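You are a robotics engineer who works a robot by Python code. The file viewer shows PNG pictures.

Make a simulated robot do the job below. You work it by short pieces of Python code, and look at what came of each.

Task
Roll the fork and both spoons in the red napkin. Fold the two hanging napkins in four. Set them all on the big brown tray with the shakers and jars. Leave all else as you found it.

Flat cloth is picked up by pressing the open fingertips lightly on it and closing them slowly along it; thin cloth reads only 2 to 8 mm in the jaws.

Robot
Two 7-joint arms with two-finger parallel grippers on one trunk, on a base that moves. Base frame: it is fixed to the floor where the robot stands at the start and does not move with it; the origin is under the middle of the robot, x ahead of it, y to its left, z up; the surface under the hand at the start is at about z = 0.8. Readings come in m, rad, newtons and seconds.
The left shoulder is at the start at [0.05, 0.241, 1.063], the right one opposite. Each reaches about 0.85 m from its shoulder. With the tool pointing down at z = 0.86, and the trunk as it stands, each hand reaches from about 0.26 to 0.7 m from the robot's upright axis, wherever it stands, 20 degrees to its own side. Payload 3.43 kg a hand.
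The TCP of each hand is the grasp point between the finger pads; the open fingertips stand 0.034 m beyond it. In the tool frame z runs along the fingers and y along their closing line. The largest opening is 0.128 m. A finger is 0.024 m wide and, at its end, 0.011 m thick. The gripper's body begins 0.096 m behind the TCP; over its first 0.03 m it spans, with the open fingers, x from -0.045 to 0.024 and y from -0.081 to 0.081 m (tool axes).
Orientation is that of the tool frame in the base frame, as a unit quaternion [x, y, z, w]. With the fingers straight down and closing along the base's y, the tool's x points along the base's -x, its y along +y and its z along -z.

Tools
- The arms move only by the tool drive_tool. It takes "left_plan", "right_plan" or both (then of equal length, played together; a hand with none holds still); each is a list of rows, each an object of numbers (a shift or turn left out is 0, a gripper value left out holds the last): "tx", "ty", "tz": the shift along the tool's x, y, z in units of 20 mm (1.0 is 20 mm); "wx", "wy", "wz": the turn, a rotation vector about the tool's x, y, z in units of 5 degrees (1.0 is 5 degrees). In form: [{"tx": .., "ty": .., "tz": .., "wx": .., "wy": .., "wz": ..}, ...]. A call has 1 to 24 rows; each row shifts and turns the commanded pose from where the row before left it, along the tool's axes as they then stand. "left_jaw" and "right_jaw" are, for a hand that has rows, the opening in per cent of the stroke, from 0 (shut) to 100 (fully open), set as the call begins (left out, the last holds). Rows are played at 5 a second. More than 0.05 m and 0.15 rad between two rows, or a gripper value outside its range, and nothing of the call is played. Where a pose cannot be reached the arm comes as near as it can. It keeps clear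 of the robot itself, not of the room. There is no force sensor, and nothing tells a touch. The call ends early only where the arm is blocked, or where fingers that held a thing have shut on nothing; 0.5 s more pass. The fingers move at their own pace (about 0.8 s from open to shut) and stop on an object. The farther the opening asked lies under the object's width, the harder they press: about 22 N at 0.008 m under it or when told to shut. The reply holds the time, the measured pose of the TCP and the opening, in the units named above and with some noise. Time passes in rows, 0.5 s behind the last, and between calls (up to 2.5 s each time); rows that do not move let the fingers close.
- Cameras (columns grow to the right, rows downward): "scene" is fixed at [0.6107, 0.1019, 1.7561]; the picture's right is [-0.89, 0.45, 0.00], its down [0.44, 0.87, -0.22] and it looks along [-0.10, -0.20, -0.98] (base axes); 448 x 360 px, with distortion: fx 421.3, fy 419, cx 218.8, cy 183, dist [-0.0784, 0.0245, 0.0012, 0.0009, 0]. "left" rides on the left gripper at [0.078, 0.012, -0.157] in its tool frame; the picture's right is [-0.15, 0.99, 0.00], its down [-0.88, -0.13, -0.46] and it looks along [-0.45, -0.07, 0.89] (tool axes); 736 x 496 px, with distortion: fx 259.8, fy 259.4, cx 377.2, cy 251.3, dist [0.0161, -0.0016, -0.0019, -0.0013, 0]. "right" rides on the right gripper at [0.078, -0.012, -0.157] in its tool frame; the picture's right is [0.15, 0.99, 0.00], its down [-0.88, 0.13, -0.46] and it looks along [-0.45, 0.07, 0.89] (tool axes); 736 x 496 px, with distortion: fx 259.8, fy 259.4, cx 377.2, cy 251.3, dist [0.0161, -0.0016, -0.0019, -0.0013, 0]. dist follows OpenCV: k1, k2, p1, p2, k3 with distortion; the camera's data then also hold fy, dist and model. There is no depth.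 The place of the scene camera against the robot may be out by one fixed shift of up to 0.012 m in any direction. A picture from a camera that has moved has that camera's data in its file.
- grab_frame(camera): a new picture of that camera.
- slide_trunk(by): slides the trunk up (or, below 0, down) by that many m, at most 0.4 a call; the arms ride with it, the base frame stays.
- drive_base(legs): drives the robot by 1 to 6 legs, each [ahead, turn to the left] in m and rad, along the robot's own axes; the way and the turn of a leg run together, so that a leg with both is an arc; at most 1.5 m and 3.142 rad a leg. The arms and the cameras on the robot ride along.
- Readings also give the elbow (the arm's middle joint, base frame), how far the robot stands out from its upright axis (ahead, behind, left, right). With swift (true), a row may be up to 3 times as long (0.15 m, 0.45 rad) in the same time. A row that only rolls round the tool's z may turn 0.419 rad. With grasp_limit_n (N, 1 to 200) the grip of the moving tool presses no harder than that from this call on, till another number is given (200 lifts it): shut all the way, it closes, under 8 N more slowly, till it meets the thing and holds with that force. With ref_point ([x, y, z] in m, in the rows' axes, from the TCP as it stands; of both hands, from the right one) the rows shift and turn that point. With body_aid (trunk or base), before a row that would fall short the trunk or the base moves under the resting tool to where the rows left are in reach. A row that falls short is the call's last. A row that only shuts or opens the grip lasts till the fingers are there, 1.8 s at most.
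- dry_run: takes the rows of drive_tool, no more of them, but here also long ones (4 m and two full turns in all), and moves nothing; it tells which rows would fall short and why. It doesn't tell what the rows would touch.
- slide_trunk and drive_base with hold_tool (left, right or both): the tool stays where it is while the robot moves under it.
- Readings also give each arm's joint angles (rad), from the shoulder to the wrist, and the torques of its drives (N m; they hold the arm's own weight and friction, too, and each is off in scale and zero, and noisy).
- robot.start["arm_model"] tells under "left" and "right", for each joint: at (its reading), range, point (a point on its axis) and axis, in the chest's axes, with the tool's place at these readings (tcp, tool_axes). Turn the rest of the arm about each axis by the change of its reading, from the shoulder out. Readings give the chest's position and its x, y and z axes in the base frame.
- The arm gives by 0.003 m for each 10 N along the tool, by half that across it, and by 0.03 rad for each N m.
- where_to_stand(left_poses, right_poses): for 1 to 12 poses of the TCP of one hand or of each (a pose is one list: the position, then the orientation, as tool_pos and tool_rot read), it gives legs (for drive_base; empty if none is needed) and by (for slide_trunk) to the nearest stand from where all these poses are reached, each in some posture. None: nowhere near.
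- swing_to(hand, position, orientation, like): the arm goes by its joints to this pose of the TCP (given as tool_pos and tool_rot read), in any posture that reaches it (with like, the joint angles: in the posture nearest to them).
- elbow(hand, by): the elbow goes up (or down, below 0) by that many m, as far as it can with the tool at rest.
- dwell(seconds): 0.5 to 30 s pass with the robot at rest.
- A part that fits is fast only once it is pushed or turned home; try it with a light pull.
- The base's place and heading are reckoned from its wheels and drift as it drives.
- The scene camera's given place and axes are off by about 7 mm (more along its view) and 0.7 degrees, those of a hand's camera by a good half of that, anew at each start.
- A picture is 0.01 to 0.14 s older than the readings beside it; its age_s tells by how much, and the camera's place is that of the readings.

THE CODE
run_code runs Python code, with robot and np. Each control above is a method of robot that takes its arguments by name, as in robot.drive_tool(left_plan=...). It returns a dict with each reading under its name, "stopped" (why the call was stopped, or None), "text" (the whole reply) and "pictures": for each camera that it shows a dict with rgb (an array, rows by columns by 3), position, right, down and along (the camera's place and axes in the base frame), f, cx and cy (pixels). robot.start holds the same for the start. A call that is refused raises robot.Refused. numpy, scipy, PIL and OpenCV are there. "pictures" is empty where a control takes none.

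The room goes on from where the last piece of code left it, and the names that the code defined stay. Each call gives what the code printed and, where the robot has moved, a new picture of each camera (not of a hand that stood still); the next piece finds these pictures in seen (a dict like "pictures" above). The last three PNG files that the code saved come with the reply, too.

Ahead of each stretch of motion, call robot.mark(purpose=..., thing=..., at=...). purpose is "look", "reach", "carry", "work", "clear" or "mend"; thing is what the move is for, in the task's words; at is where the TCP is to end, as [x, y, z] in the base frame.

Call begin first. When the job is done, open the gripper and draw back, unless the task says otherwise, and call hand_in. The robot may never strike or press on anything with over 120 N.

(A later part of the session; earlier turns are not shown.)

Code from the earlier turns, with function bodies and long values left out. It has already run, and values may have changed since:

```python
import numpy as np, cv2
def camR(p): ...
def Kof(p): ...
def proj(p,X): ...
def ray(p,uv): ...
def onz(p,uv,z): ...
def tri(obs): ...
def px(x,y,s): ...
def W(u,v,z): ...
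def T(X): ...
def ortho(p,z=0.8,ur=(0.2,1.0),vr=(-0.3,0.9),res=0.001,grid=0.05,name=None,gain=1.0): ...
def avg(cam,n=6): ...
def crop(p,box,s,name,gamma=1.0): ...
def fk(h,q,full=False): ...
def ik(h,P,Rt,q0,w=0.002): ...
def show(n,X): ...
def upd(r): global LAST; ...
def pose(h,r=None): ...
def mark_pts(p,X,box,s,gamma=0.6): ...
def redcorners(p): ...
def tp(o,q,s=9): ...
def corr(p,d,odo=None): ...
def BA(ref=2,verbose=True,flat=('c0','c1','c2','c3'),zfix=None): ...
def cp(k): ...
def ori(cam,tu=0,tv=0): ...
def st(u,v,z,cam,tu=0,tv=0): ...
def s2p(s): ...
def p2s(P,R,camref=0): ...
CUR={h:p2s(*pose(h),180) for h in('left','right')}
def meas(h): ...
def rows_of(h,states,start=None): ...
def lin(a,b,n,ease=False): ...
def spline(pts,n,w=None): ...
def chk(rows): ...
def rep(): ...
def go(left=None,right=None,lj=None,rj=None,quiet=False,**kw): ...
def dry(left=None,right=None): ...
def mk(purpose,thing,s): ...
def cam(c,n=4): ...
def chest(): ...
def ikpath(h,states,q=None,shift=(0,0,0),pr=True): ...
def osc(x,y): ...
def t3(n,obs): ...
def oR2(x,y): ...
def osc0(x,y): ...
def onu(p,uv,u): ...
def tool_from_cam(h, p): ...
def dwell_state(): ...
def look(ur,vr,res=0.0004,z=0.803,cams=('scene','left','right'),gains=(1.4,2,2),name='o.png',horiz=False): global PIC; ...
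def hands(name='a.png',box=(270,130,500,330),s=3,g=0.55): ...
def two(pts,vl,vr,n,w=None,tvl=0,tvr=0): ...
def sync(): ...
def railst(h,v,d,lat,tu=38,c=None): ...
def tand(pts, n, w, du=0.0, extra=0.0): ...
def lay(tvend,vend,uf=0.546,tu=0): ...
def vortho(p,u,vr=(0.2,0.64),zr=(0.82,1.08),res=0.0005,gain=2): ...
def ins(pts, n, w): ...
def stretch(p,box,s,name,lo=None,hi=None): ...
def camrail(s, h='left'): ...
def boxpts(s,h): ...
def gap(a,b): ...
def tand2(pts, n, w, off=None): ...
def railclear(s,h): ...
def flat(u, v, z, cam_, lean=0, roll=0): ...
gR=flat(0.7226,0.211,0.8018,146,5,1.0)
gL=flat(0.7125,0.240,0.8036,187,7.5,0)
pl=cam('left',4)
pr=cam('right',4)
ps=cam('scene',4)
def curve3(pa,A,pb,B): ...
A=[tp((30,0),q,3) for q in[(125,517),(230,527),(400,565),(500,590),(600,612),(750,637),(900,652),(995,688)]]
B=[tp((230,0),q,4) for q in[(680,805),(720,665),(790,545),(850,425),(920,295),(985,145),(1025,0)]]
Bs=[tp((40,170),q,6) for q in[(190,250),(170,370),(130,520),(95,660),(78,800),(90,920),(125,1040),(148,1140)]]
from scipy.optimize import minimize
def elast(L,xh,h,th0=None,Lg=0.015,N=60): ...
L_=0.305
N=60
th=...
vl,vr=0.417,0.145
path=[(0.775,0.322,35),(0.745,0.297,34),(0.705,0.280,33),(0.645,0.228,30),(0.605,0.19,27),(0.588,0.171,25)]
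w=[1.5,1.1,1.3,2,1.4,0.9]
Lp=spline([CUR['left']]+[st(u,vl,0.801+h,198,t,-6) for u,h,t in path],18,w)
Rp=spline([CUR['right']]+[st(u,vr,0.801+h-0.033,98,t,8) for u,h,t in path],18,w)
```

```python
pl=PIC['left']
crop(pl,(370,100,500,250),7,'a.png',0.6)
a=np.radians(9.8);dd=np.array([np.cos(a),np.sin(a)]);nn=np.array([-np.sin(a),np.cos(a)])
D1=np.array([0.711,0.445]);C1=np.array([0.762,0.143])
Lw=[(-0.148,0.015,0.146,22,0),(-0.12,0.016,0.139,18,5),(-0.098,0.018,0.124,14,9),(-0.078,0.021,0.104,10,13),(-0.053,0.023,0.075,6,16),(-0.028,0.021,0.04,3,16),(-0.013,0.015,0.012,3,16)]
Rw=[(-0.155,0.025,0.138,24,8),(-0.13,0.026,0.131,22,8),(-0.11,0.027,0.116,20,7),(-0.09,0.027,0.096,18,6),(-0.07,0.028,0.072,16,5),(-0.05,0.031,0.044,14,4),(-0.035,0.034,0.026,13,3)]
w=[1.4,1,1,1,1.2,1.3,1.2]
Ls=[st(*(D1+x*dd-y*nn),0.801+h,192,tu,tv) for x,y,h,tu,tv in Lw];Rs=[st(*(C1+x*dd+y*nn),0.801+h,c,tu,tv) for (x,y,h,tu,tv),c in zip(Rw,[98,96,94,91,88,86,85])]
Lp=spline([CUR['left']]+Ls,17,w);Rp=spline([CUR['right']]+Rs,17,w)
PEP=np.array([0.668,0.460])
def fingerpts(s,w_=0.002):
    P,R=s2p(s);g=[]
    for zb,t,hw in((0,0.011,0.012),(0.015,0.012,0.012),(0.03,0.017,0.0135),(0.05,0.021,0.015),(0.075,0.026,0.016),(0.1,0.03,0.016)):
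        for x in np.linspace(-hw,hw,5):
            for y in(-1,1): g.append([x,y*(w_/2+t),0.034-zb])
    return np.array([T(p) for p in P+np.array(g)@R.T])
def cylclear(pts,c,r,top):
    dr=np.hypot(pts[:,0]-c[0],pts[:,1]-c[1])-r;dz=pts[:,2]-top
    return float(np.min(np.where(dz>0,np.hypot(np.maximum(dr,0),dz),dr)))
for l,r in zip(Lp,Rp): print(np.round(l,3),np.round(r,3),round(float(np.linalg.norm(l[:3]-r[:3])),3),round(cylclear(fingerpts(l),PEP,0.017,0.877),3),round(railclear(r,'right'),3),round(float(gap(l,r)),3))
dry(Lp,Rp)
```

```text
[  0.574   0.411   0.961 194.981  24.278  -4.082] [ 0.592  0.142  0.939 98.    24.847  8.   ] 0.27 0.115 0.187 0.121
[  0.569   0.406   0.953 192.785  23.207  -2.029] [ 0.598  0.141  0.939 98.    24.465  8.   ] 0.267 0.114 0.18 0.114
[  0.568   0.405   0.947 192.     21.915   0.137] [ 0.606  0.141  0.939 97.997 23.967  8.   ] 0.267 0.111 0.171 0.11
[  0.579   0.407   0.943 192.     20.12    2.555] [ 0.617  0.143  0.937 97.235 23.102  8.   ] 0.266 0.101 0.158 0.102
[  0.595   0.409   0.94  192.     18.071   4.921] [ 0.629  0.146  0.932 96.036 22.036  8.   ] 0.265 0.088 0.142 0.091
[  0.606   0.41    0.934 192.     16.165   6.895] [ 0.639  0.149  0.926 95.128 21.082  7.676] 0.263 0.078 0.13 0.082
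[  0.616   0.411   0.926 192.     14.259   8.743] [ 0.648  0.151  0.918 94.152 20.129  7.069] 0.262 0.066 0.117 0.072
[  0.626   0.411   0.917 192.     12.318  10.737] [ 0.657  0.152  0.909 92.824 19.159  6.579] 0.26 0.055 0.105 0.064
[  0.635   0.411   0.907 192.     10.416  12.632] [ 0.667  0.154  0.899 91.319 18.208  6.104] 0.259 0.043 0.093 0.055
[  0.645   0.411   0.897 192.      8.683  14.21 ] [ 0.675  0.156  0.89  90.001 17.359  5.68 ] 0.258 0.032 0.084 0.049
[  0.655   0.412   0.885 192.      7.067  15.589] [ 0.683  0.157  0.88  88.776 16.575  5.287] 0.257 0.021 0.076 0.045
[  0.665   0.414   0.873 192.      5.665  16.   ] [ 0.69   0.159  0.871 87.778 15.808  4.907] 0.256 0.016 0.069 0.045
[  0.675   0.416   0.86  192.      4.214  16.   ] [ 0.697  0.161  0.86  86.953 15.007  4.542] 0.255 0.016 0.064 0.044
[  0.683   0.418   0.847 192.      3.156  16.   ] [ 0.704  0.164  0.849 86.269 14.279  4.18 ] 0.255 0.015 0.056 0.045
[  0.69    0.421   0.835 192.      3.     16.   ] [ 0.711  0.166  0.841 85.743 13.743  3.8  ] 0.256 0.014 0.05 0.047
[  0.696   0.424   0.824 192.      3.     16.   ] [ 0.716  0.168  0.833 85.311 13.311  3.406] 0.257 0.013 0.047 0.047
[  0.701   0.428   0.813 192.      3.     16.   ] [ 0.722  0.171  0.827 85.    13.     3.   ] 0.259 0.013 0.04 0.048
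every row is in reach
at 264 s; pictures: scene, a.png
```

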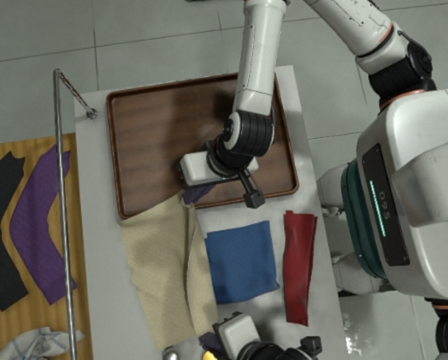

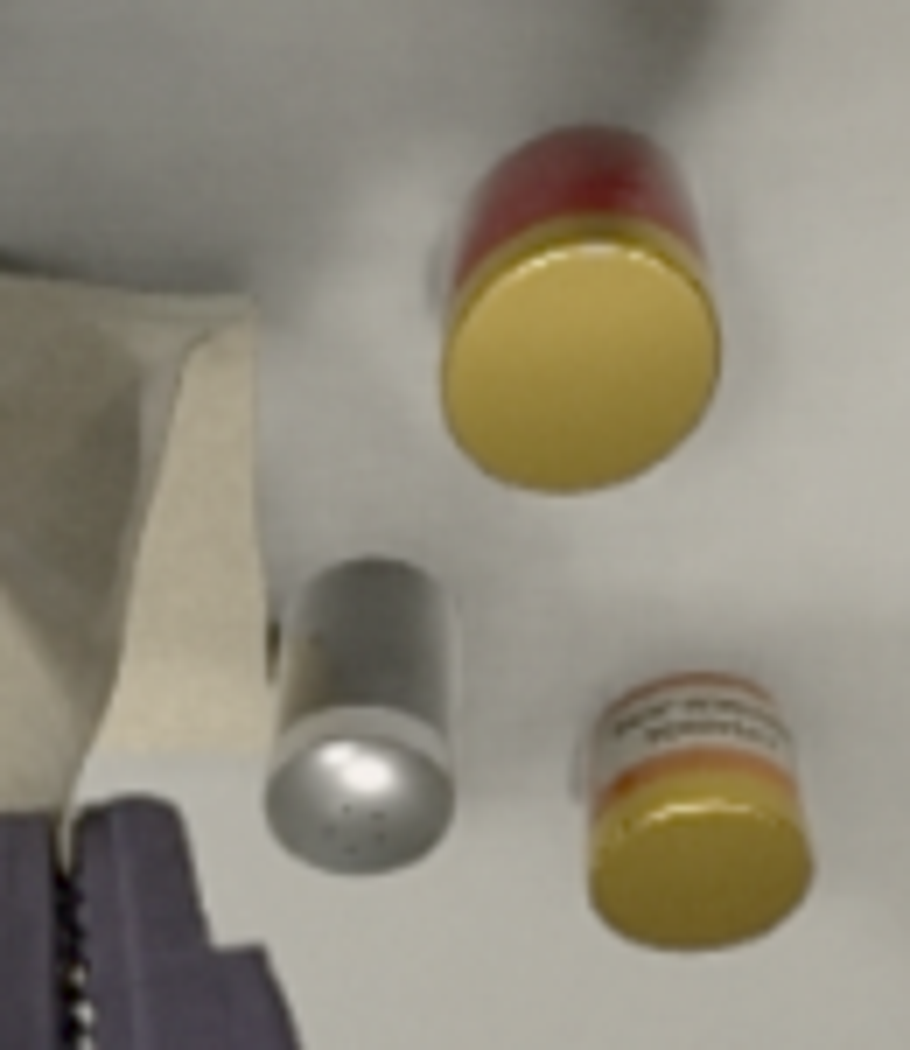

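```python
mk('work','beige napkin',Lp[-1])
go(Lp,Rp)
look((0.54,0.8),(0.08,0.5),res=0.0006,z=0.804,cams=('scene','left','right'),gains=(1.3,1.6,1.7))
crop(PIC['left'],(0,0,560,330),2,'a.png',0.6);crop(PIC['right'],(100,0,600,330),2,'b.png',0.6)
```

```text
left at [0.7004 0.4267 0.8139] [191.9   3.3  15.9] err mm [-0.3 -1.3  0.9] [-0.1  0.3 -0.1] w 0.0017 q [1.703, 0.271, -1.798, 1.061, -1.607, 1.616, -2.18]
right at [0.7208 0.1706 0.8272] [84.9 13.1  3.1] err mm [-1.   0.   0.2] [-0.1  0.1  0.1] w 0.0022 q [1.864, 0.241, -1.99, 1.211, -1.33, 1.178, -0.548]
at 268 s; pictures: scene, right, left, o.png, a.png, b.png
```

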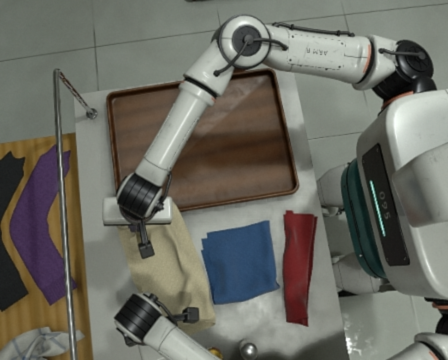

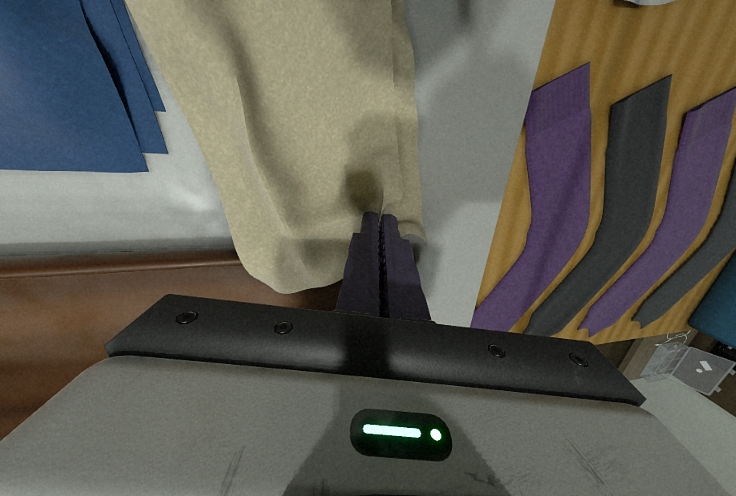

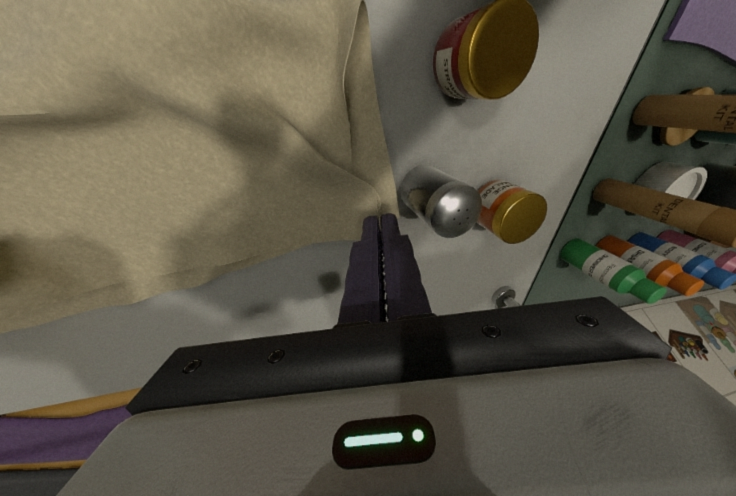

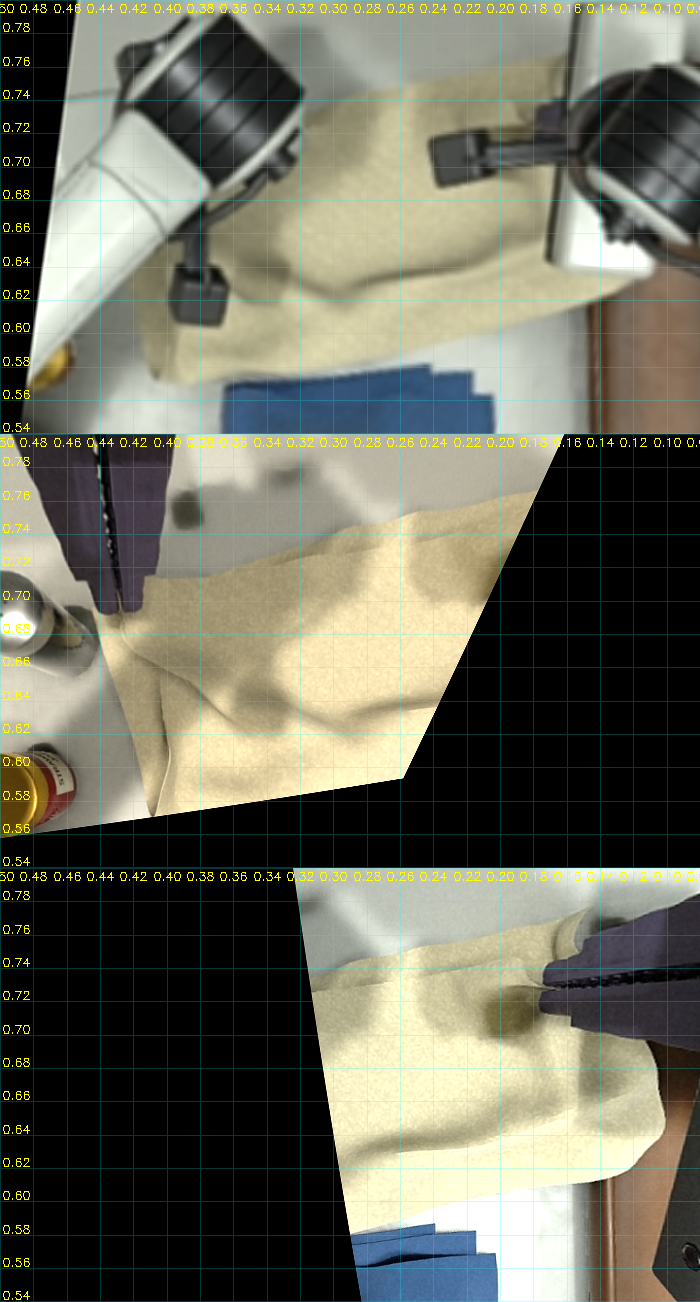

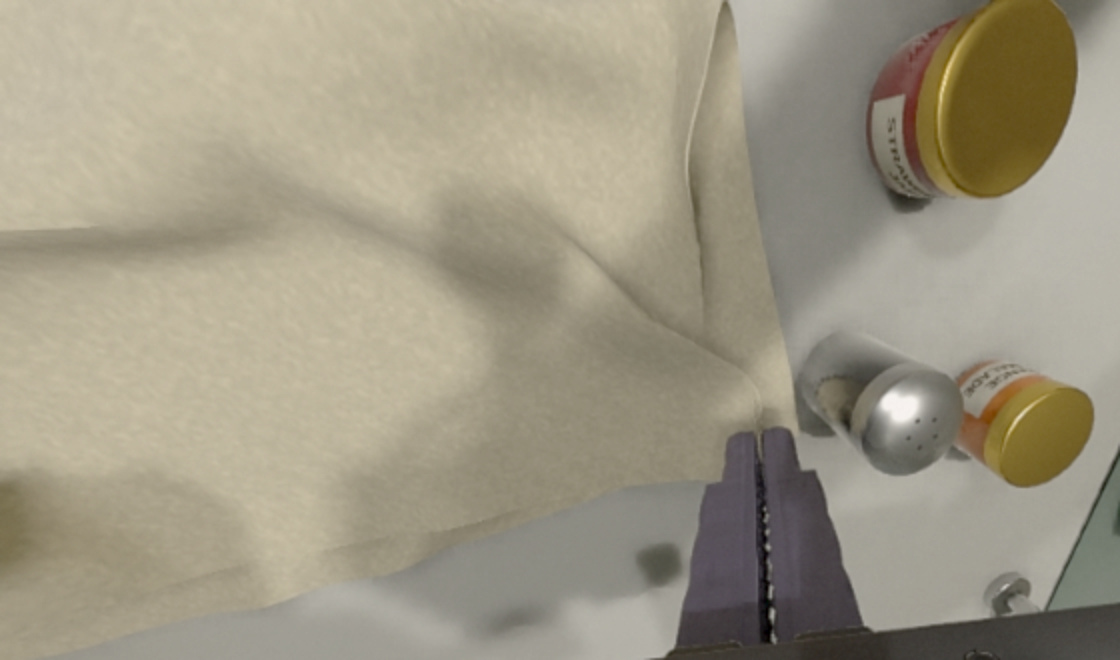

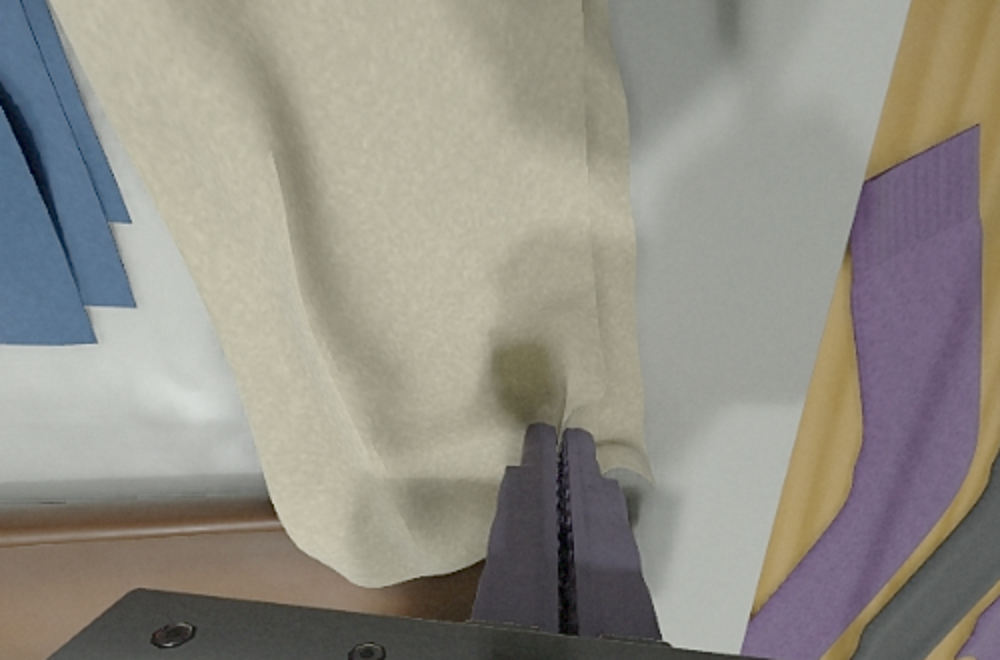

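```python
L0,R0=CUR['left'].copy(),CUR['right'].copy()
R1=R0+[0.017,0.001,-0.004,0,4,0];L1=L0+[0.002,0.001,-0.002,0,0,0]
print(railclear(R1,'right'),cylclear(fingerpts(L1,0.010),PEP,0.017,0.877))
R2=R1+[-0.012,-0.002,0.055,0,6,0];L2=L1+[-0.004,-0.022,0.07,0,4,-4]
print([round(railclear(s,'right'),3) for s in lin(R1,R2,4)],[round(cylclear(fingerpts(s,0.01),PEP,0.017,0.877),3) for s in lin(L1,L2,4)])
dry(lin(L0,L1,2)+lin(L1,L2,4),lin(R0,R1,2)+lin(R1,R2,4))
go(lin(L0,L1,2),lin(R0,R1,2),quiet=True)
mk('clear','beige napkin',L2)
go([L1]+lin(L1,L2,4,True),[R1]+lin(R1,R2,4,True),lj=11,rj=24)
look((0.54,0.8),(0.08,0.5),res=0.0006,z=0.804,cams=('scene','left','right'),gains=(1.3,1.6,1.7))
crop(PIC['left'],(0,0,560,330),2,'a.png',0.6);crop(PIC['right'],(100,0,600,330),2,'b.png',0.6)
```

```text
0.038118386258887485 0.009152543669808982
[0.041, 0.045, 0.046, 0.048] [0.013, 0.016, 0.021, 0.026]
every row is in reach
left at [0.6987 0.4051 0.8829] [192.2   7.   12.2] err mm [-0.1 -1.9  1.9] [0.2 0.  0.2] w 0.0107 q [1.813, 0.304, -1.723, 1.141, -1.564, 1.663, -2.135]
right at [0.7261 0.1691 0.8793] [85.  22.7  3. ] err mm [-0.6 -0.4  1.3] [-0.  -0.3  0. ] w 0.0242 q [2.011, 0.295, -2.026, 1.401, -1.426, 1.105, -0.398]
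at 271 s; pictures: scene, right, left, o.png, a.png, b.png
```

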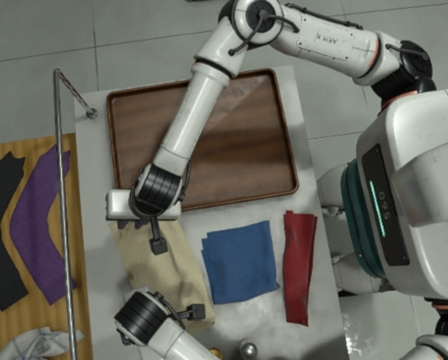

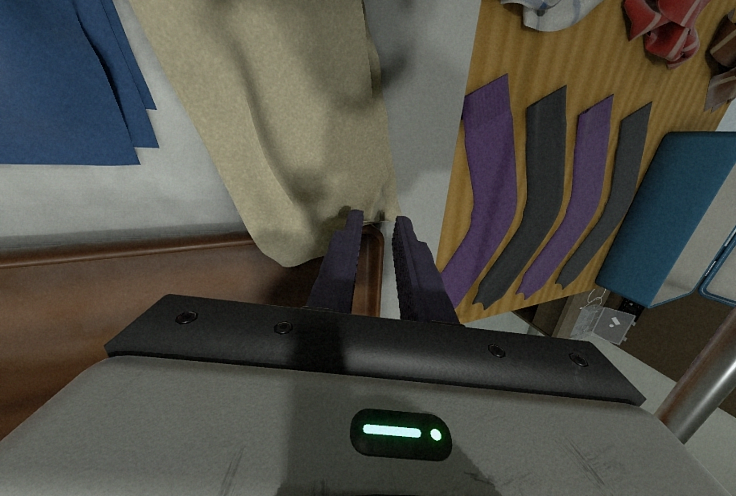

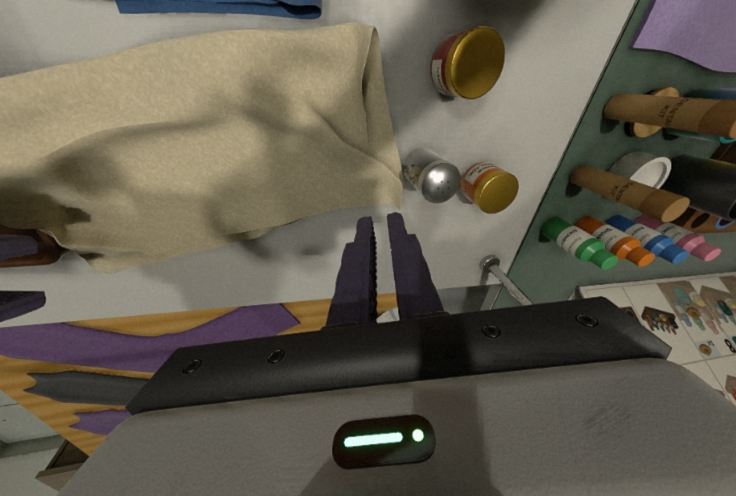

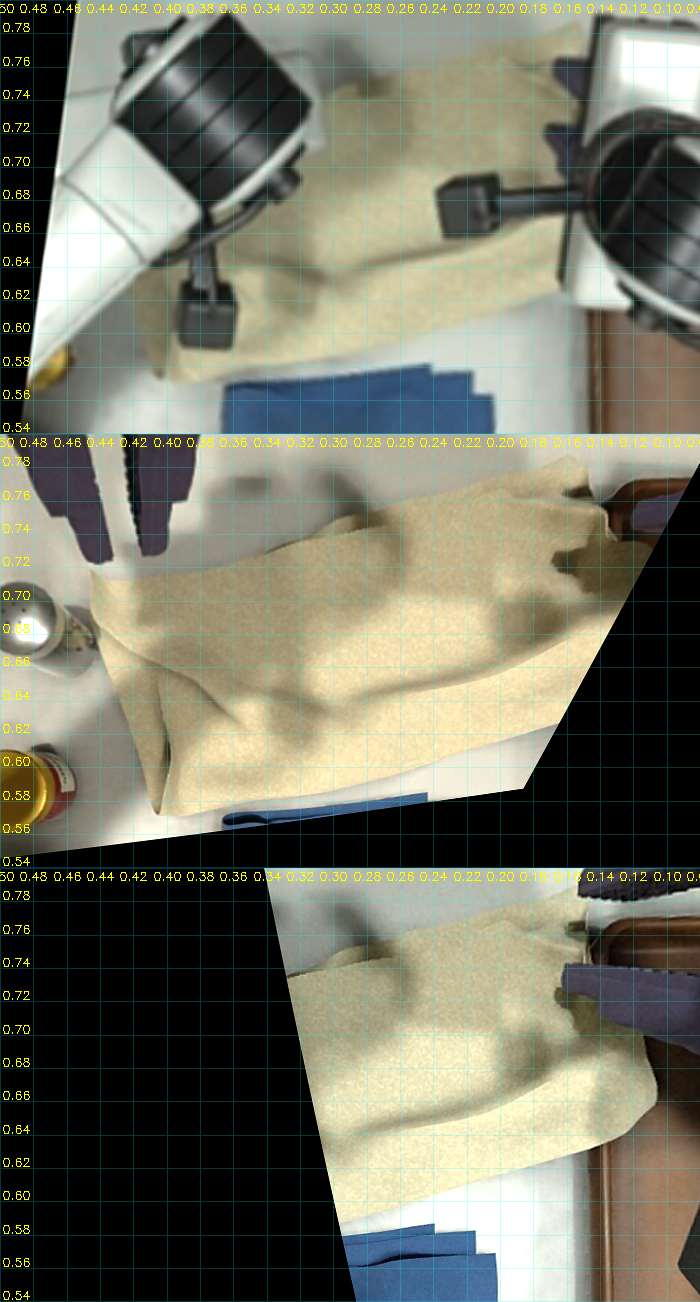

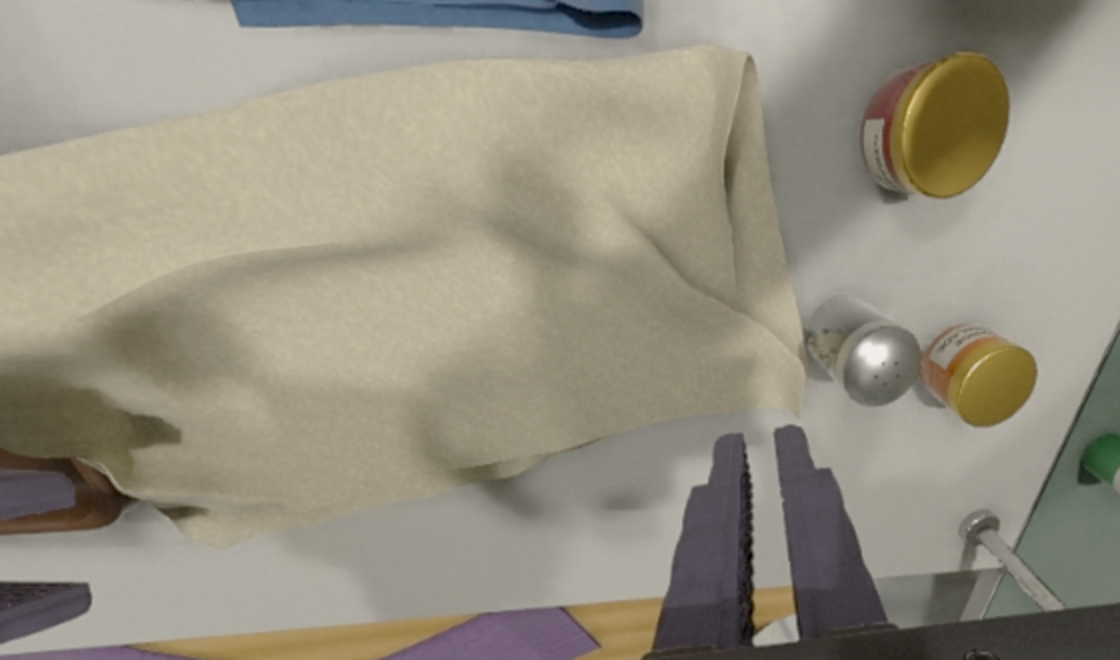

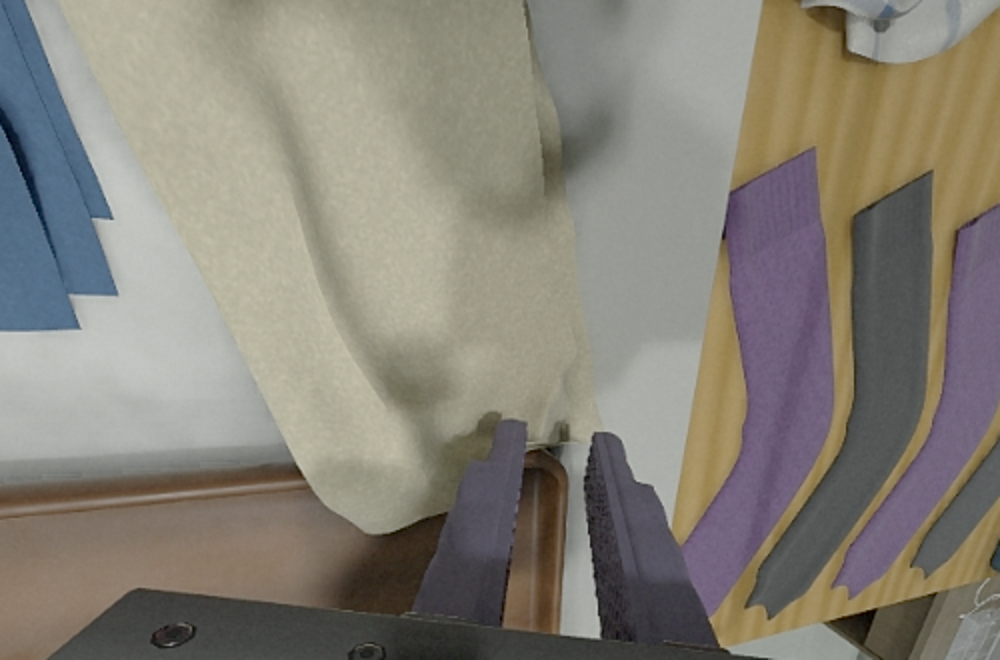

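```python
def pair(u,v,z,ang,lean,tv,sp=0.114,far='right'):
    # far hand at (u,v); ridge direction ang (deg from +u); lean along the ridge; tv across it
    a=np.radians(ang);d=np.array([np.cos(a),np.sin(a)]);n=np.array([-np.sin(a),np.cos(a)]);t=lean*d+tv*n
    p=np.array([u,v])-sp*d
    if far=='right': return st(p[0],p[1],z,180+ang,*t),st(u,v,z,ang,*t)
    return st(u,v,z,360+ang,*t),st(p[0],p[1],z,180+ang,*t)
def test(seq,n=4):
    Ls=[CUR['left']]+[a for a,b in seq];Rs=[CUR['right']]+[b for a,b in seq]
    Lp=sum([lin(a,b,n) for a,b in zip(Ls[:-1],Ls[1:])],[]);Rp=sum([lin(a,b,n) for a,b in zip(Rs[:-1],Rs[1:])],[])
    dry(Lp,Rp)
pre=(st(0.585,0.36,0.90,193,10,0),st(0.73,0.19,0.89,25,16,0))
g=pair(0.7225,0.283,0.803,13.6,11.5,0);up=pair(0.71,0.25,0.96,10,11.5,0)
print(railclear(g[1],'right'),gap(*g))
test([pre,g,up])
for uf in (0.72,0.565):
    for tv in (10,0,-10,-20):
        print(uf,tv,end=': ');test([pre,g,up,pair(uf,0.13,0.96,0,11.5,tv),pair(uf,-0.005,0.815,0,11.5,tv)])
```

```text
0.02456363190074795 0.016422718815594133
left hand would fall short: row 8, 9, 10, 11, 12 (row 8: the arm would meet the other arm; short by 0.009 m and 0.0 rad; the last pose is in reach with the trunk moved by -0.1 m; with body_aid the robot looks for a place from which the rows are in reach)
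0.72 10: left hand would fall short: row 8, 9, 10, 11, 12, 13, 16, 17, 18, 19, 20 (row 8: the arm would meet the other arm; short by 0.009 m and 0.0 rad; no clear posture reaches the last pose from here; with body_aid the robot looks for a place from which the rows are in reach)
0.72 0: left hand would fall short: row 8, 9, 10, 11, 12, 13, 18, 19, 20 (row 8: the arm would meet the other arm; short by 0.009 m and 0.0 rad; no clear posture reaches the last pose from here; it does with the tool turned by [-0.489, 0.157, -0.105] rad about the base axes; with body_aid the robot looks for a place from which the rows are in reach)
0.72 -10: left hand would fall short: row 8, 9, 10, 11, 12, 13, 19, 20 (row 8: the arm would meet the other arm; short by 0.009 m and 0.0 rad; no clear posture reaches the last pose from here; it does with the tool turned by [-0.244, 0.087, -0.052] rad about the base axes; with body_aid the robot looks for a place from which the rows are in reach)
0.72 -20: left hand would fall short: row 8, 9, 10, 11, 12, 13, 14, 15 (row 8: the arm would meet the other arm; short by 0.009 m and 0.0 rad; another posture of the arm reaches the last pose; with body_aid the robot looks for a place from which the rows are in reach)
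0.565 10: left hand would fall short: row 8, 9, 10, 11, 12, 17, 18, 19, 20 (row 8: the arm would meet the other arm; short by 0.009 m and 0.0 rad; no clear posture reaches the last pose from here; it does with the tool turned by [-0.489, 0.157, -0.105] rad about the base axes; with body_aid the robot looks for a place from which the rows are in reach)
0.565 0: left hand would fall short: row 8, 9, 10, 11, 12, 18, 19, 20 (row 8: the arm would meet the other arm; short by 0.009 m and 0.0 rad; no clear posture reaches the last pose from here; it does with the tool turned by [-0.489, 0.157, -0.105] rad about the base axes; with body_aid the robot looks for a place from which the rows are in reach)
0.565 -10: left hand would fall short: row 8, 9, 10, 11, 12, 20 (row 8: the arm would meet the other arm; short by 0.009 m and 0.0 rad; no clear posture reaches the last pose from here; it does with the tool turned by [-0.244, 0.087, -0.052] rad about the base axes; with body_aid the robot looks for a place from which the rows are in reach)
0.565 -20: left hand would fall short: row 8, 9, 10, 11, 12 (row 8: the arm would meet the other arm; short by 0.009 m and 0.0 rad; another posture of the arm reaches the last pose; with body_aid the robot looks for a place from which the rows are in reach)
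at 271 s; pictures: scene
```

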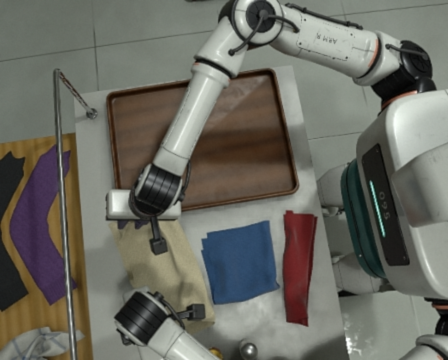

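```python
def toward(u,v,z,dirn,lean,cam_=None):
    a=np.radians(dirn);return st(u,v,z,dirn+180 if cam_ is None else cam_,lean*np.cos(a),lean*np.sin(a))
park=st(0.45,0.68,1.1,200,0,0)
for nm,(u,v),dirn in(('salt',(0.513,0.465),45),('jam',(0.588,0.474),42),('pepper',(0.668,0.46),40),('orange',(0.684,0.528),43)):
    for lean in(25,35,45):
        for c in (dirn,):
            print(nm,lean,end=': ')
            test([(park,st(0.6,0.15,0.98,c+20,20,15)),(park,toward(u,v,0.93,dirn,lean,c)),(park,toward(u,v,0.815,dirn,lean,c))],n=3)
```

```text
salt 25: left hand would fall short: row 3, 4, 5, 6, 7, 8, 9 (row 3: joint 1, 6 at its end (1 is at the shoulder); short by 0.006 m and 0.0 rad; another posture of the arm reaches the last pose; with body_aid the robot looks for a place from which the rows are in reach)
salt 35: left hand would fall short: row 3, 4, 5, 6, 7, 8, 9 (row 3: joint 1, 6 at its end (1 is at the shoulder); short by 0.006 m and 0.0 rad; another posture of the arm reaches the last pose; with body_aid the robot looks for a place from which the rows are in reach)
salt 45: left hand would fall short: row 3, 4, 5, 6, 7, 8, 9 (row 3: joint 1, 6 at its end (1 is at the shoulder); short by 0.006 m and 0.0 rad; another posture of the arm reaches the last pose; with body_aid the robot looks for a place from which the rows are in reach)
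jam 25: left hand would fall short: row 3, 4, 5, 6, 7, 8, 9 (row 3: joint 1, 6 at its end (1 is at the shoulder); short by 0.006 m and 0.0 rad; another posture of the arm reaches the last pose; with body_aid the robot looks for a place from which the rows are in reach)
right hand would fall short: row 6 (row 6: the arm would meet the robot's body; short by 0.021 m and 0.017 rad; another posture of the arm reaches the last pose; with body_aid the robot looks for a place from which the rows are in reach)
jam 35: left hand would fall short: row 3, 4, 5, 6, 7, 8, 9 (row 3: joint 1, 6 at its end (1 is at the shoulder); short by 0.006 m and 0.0 rad; another posture of the arm reaches the last pose; with body_aid the robot looks for a place from which the rows are in reach)
jam 45: left hand would fall short: row 3, 4, 5, 6, 7, 8, 9 (row 3: joint 1, 6 at its end (1 is at the shoulder); short by 0.006 m and 0.0 rad; another posture of the arm reaches the last pose; with body_aid the robot looks for a place from which the rows are in reach)
pepper 25: left hand would fall short: row 3, 4, 5, 6, 7, 8, 9 (row 3: joint 1, 6 at its end (1 is at the shoulder); short by 0.006 m and 0.0 rad; another posture of the arm reaches the last pose; with body_aid the robot looks for a place from which the rows are in reach)
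right hand would fall short: row 6, 7, 8, 9 (row 6: the arm would meet the robot's body; short by 0.028 m and 0.035 rad; no clear posture reaches the last pose from here; it does with the base 0.1 m ahead and 0.0 to the left; it does with the tool turned by [0.105, -0.244, 0.0] rad about the base axes; with body_aid the robot looks for a place from which the rows are in reach)
pepper 35: left hand would fall short: row 3, 4, 5, 6, 7, 8, 9 (row 3: joint 1, 6 at its end (1 is at the shoulder); short by 0.006 m and 0.0 rad; another posture of the arm reaches the last pose; with body_aid the robot looks for a place from which the rows are in reach)
pepper 45: left hand would fall short: row 3, 4, 5, 6, 7, 8, 9 (row 3: joint 1, 6 at its end (1 is at the shoulder); short by 0.006 m and 0.0 rad; another posture of the arm reaches the last pose; with body_aid the robot looks for a place from which the rows are in reach)
orange 25: left hand would fall short: row 3, 4, 5, 6, 7, 8, 9 (row 3: joint 1, 6 at its end (1 is at the shoulder); short by 0.006 m and 0.0 rad; another posture of the arm reaches the last pose; with body_aid the robot looks for a place from which the rows are in reach)
right hand would fall short: row 6, 7, 8, 9 (row 6: the arm would meet the robot's body; short by 0.097 m and 0.105 rad; no clear posture reaches the last pose from here; it does with the tool turned by [0.244, -0.471, 0.0] rad about the base axes; with body_aid the robot looks for a place from which the rows are in reach)
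orange 35: left hand would fall short: row 3, 4, 5, 6, 7, 8, 9 (row 3: joint 1, 6 at its end (1 is at the shoulder); short by 0.006 m and 0.0 rad; another posture of the arm reaches the last pose; with body_aid the robot looks for a place from which the rows are in reach)
right hand would fall short: row 6, 7, 8, 9 (row 6: the arm would meet the robot's body; short by 0.06 m and 0.052 rad; no clear posture reaches the last pose from here; it does with the tool turned by [0.122, -0.227, 0.0] rad about the base axes; with body_aid the robot looks for a place from which the rows are in reach)
orange 45: left hand would fall short: row 3, 4, 5, 6, 7, 8, 9 (row 3: joint 1, 6 at its end (1 is at the shoulder); short by 0.006 m and 0.0 rad; another posture of the arm reaches the last pose; with body_aid the robot looks for a place from which the rows are in reach)
right hand would fall short: row 6, 7, 8, 9 (row 6: the arm would meet the robot's body; short by 0.021 m and 0.017 rad; no clear posture reaches the last pose from here; it does with the base 0.1 m ahead and 0.0 to the left; it does with the tool turned by [0.209, -0.087, 0.14] rad about the base axes; with body_aid the robot looks for a place from which the rows are in reach)
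at 271 s; pictures: scene
```

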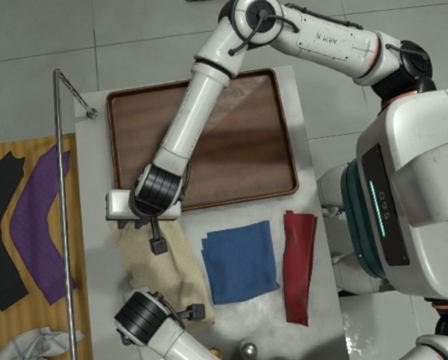

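```python
ANG=13.6
for lean in (8,9,10,11):
    g=pair(0.7205,0.3007,0.803,ANG,lean,0,far='left');print(lean,[round(float(camrail(g[0]+[0,0,dz,0,0,0])),3) for dz in(0,0.02,0.04,0.06)],round(float(gap(*g)),3))
LEAN=10.5
hL,hR=pair(0.7195,0.3007,0.845,ANG,LEAN+1,0,sp=0.1145,far='left')
Lp=spline([CUR['left'],st(0.665,0.425,0.915,250,10,3),st(0.675,0.41,0.915,352,14,3),hL],27,[1.25,2.2,1.3])
Rp=spline([CUR['right'],st(0.65,0.15,0.90,130,20,3),st(0.59,0.19,0.895,186,14,3),hR],27,[1.25,2.2,1.3])
print([round(float(gap(a,b)),3) for a,b in zip(Lp,Rp)]);print(min(railclear(s,'left') for s in Lp),min(railclear(s,'right') for s in Rp),min(cylclear(fingerpts(s,0.058),PEP,0.017,0.877) for s in Lp))
chk(rows_of('left',Lp));chk(rows_of('right',Rp))
dry(Lp[1::2]+[Lp[-1]],Rp[1::2]+[Rp[-1]])
```

```text
8 [0.006, 0.004, -0.0, 0.013] 0.018
9 [0.01, 0.006, 0.003, 0.016] 0.02
10 [0.014, 0.009, 0.006, 0.018] 0.018
11 [0.017, 0.013, 0.01, 0.021] 0.017
[0.043, 0.072, 0.083, 0.087, 0.096, 0.109, 0.107, 0.098, 0.096, 0.088, 0.092, 0.099, 0.103, 0.102, 0.094, 0.085, 0.08, 0.075, 0.067, 0.056, 0.039, 0.025, 0.028, 0.03, 0.027, 0.023, 0.017]
0.012932581522176056 0.05860519829000788 0.013282995986099055
Traceback (most recent call last):
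  File "code128", line 9, in <module>
    chk(rows_of('left',Lp));chk(rows_of('right',Rp))
    ~~~^^^^^^^^^^^^^^^^^^^^
  File "code11", line 36, in chk
    assert a<=0.05 and b<=0.15,(a,b)
           ^^^^^^^^^^^^^^^^^^^
AssertionError: (np.float64(0.000275562899224535), np.float64(0.1558501252135531))
at 271 s; pictures: none, as the robot has not moved
```

```python
hL,hR=pair(0.7185,0.3003,0.84,ANG,13.5,0,sp=0.115,far='left')
Lp=spline([CUR['left'],st(0.665,0.42,0.925,250,10,3),st(0.675,0.405,0.92,352,15,3),hL],29,[1.4,2.3,1.3])
Rp=spline([CUR['right'],st(0.65,0.15,0.90,130,20,3),st(0.585,0.185,0.895,186,15,3),hR],29,[1.4,2.3,1.3])
print(min(gap(a,b) for a,b in zip(Lp,Rp)),min(railclear(s,'left') for s in Lp),min(camrail(s) for s in Lp),min(cylclear(fingerpts(s,0.058),PEP,0.017,0.877) for s in Lp))
chk(rows_of('left',Lp));chk(rows_of('right',Rp))
gL,gR=pair(0.7205,0.3015,0.8024,ANG,10.5,0,sp=0.1145,far='left')
dry(Lp[1::2]+[Lp[-1],gL],Rp[1::2]+[Rp[-1],gR])
```

```text
0.01517485585812122 0.02018593162622151 0.02018593162622151 0.014668859116398416
Traceback (most recent call last):
  File "code129", line 5, in <module>
    chk(rows_of('left',Lp));chk(rows_of('right',Rp))
    ~~~^^^^^^^^^^^^^^^^^^^^
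  File "code11", line 36, in chk
    assert a<=0.05 and b<=0.15,(a,b)
           ^^^^^^^^^^^^^^^^^^^
AssertionError: (np.float64(0.0006245014126826838), np.float64(0.1531610199683684))
at 271 s; pictures: none, as the robot has not moved
```

```python
def fits(h,S):
    try: chk(rows_of(h,S));return True
    except AssertionError: return False
def both(Lw,Rw,w,n):
    while True:
        Lp=spline([CUR['left']]+Lw,n,w) if Lw else None;Rp=spline([CUR['right']]+Rw,n,w) if Rw else None
        if (Lp is None or fits('left',Lp)) and (Rp is None or fits('right',Rp)): return Lp,Rp
        n+=1
def dry_ok(left=None,right=None):
    n=len(left if left is not None else right);k=int(np.ceil(n/24));idx=list(range(n-1,-1,-k))[::-1];args={}
    for h,x in(('left',left),('right',right)):
        if x is not None: args[h+'_plan']=rows_of(h,[x[i] for i in idx])
    t=robot.dry_run(**args)['text'];print(t);return t.strip().startswith('every row')
Lp,Rp=both([st(0.665,0.42,0.925,250,10,3),st(0.675,0.405,0.92,352,15,3),hL],[st(0.65,0.15,0.90,130,20,3),st(0.585,0.185,0.895,186,15,3),hR],[1.3,2.4,1.2],27)
gL,gR=pair(0.7205,0.3015,0.8024,ANG,10.5,0,sp=0.1145,far='left')
print(len(Lp),min(gap(a,b) for a,b in zip(Lp,Rp)))
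assert dry_ok(Lp+[gL],Rp+[gR])
mk('reach','beige napkin',gL)
go(Lp,Rp,lj=58,rj=58)
look((0.54,0.8),(0.08,0.5),res=0.0006,z=0.804,cams=('scene','left','right'),gains=(1.3,1.6,1.7))
```

```text
28 0.01517485585812113
every row is in reach
left at [0.7178 0.2985 0.8407] [373.6  13.    3.3] err mm [-0.7 -1.8  0.7] [-0.  -0.1  0.1] w 0.058 q [1.752, 0.161, -1.752, 1.11, -1.559, 1.421, 1.164]
right at [0.6061 0.2736 0.841 ] [193.7  12.8   3.1] err mm [-0.6  0.4  1. ] [ 0.1 -0.3 -0. ] w 0.0582 q [1.93, 0.106, -1.887, 1.51, -1.401, 1.234, -2.0]
at 277 s; pictures: scene, right, left, o.png
```

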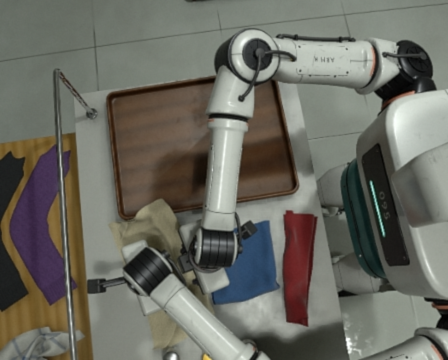

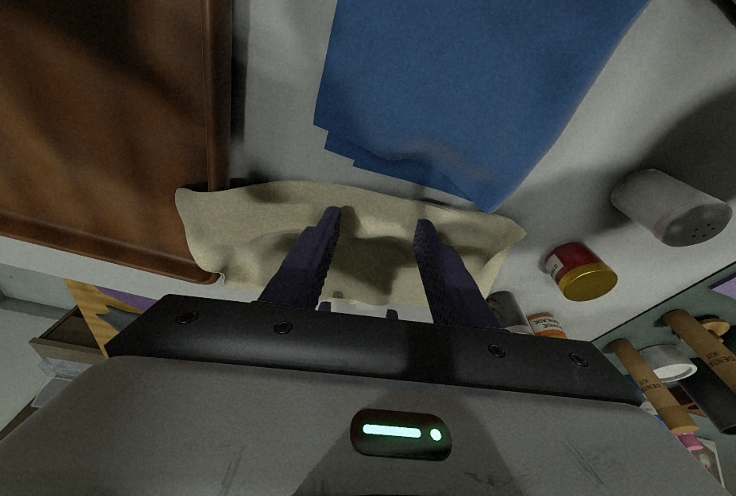

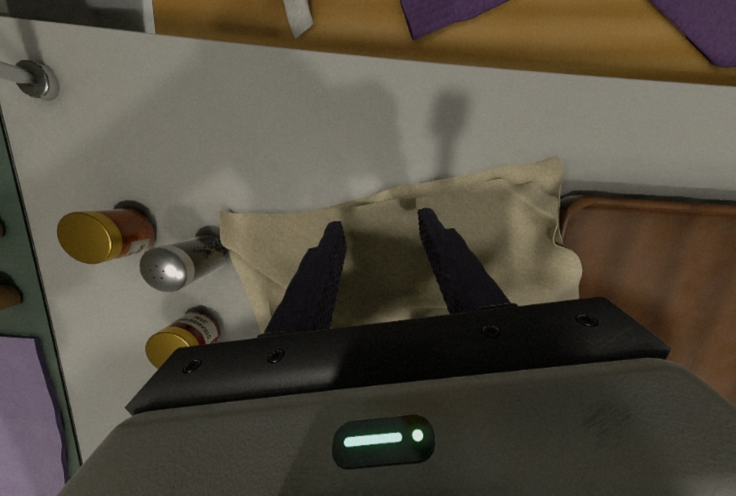

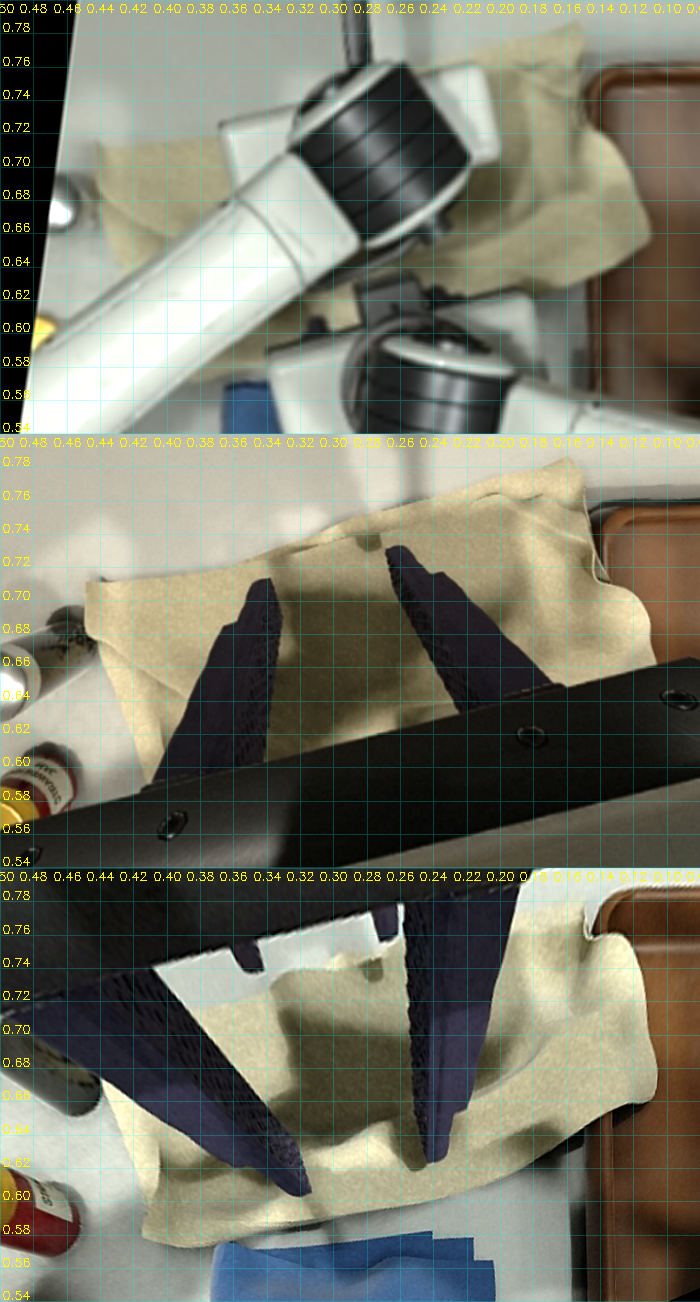

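```python
gL,gR=pair(0.7188,0.3012,0.8016,ANG,10.5,0,sp=0.1145,far='left')
gL=gL+[0,0.0015,-0.0004,0,0,0]
Lp=spline([CUR['left'],(CUR['left']+gL)/2+[0,0,0,0,0.7,0],gL],4,[1,1.3]);Rp=spline([CUR['right'],(CUR['right']+gR)/2+[0,0,0,0,0.7,0],gR],4,[1,1.3])
print([round(float(camrail(s)),3) for s in Lp])
go(Lp,Rp)
hands('a.png',box=(250,130,520,330),s=3,g=0.5)
```

```text
[0.021, 0.021, 0.02, 0.018]
left at [0.7187 0.3004 0.8044] [373.6  10.4   2.5] err mm [-0.1 -2.3  3.2] [0.  0.2 0.1] w 0.058 q [1.682, 0.145, -1.765, 1.044, -1.553, 1.389, 1.117]
right at [0.6066 0.2746 0.8041] [193.7  10.6   2.7] err mm [-0.9  0.3  2.5] [0.1 0.4 0.3] w 0.0582 q [1.868, 0.079, -1.936, 1.461, -1.401, 1.19, -2.025]
at 279 s; pictures: scene, right, left, a.png
```

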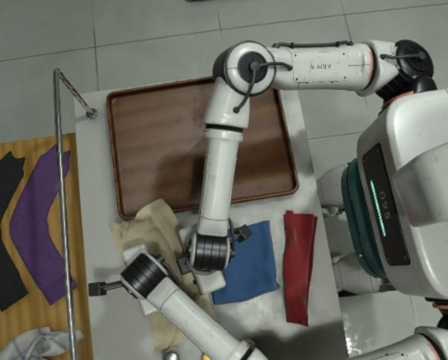

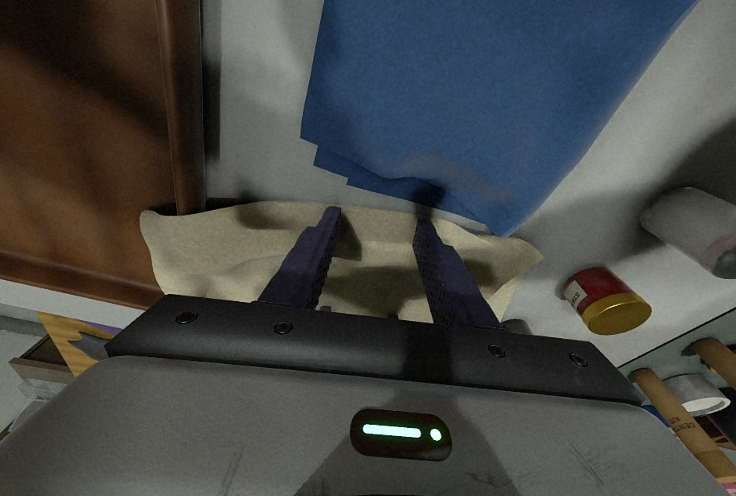

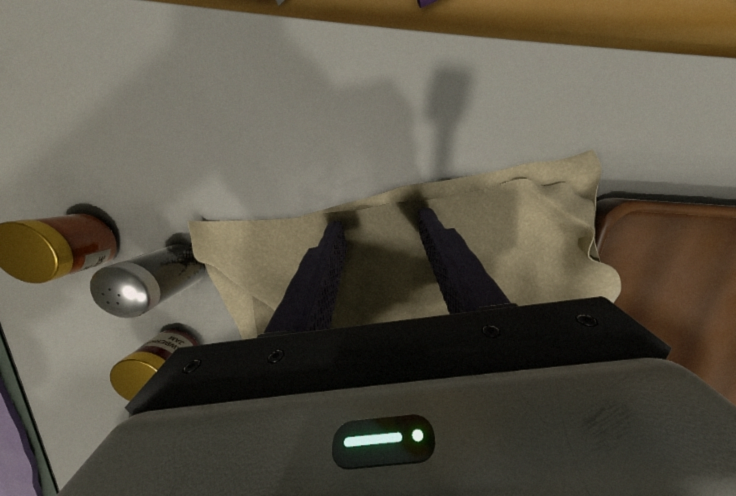

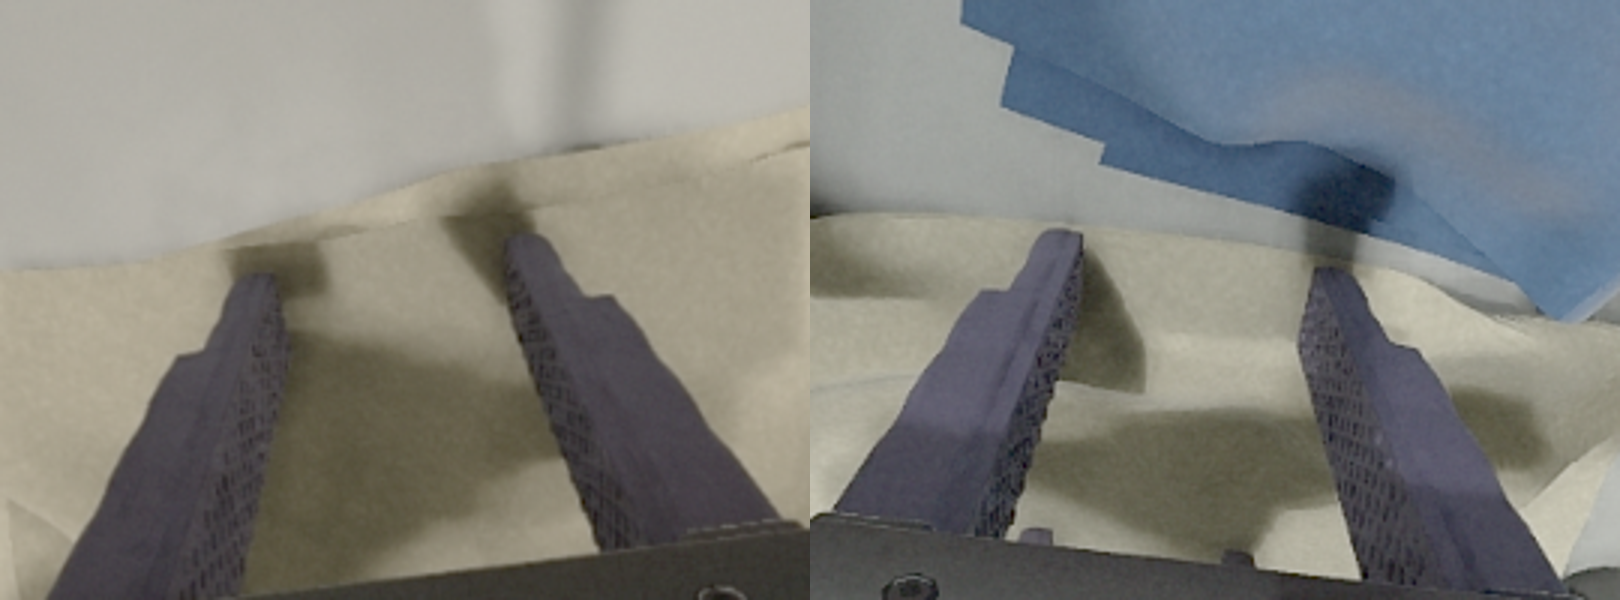

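```python
mk('work','beige napkin',gL)
go([gL]*12,[gR]*12,lj=0,rj=0,grasp_limit_n=7.5)
pl=cam('left',8);pr=cam('right',8)
crop(pl,(160,120,640,330),3,'a.png',0.5);crop(pr,(120,150,600,330),3,'b.png',0.5)
```

```text
left at [0.7183 0.3004 0.8043] [373.7  10.3   2.7] err mm [-0.5 -2.3  3.1] [0.1 0.1 0.2] w 0.0134 q [1.682, 0.143, -1.765, 1.044, -1.555, 1.393, 1.121]
right at [0.6074 0.2744 0.8041] [193.5  10.2   2.6] err mm [-0.1  0.1  2.5] [-0.1  0.   0.1] w 0.0116 q [1.866, 0.075, -1.934, 1.45, -1.396, 1.197, -2.028]
at 285 s; pictures: scene, right, left, a.png, b.png
```

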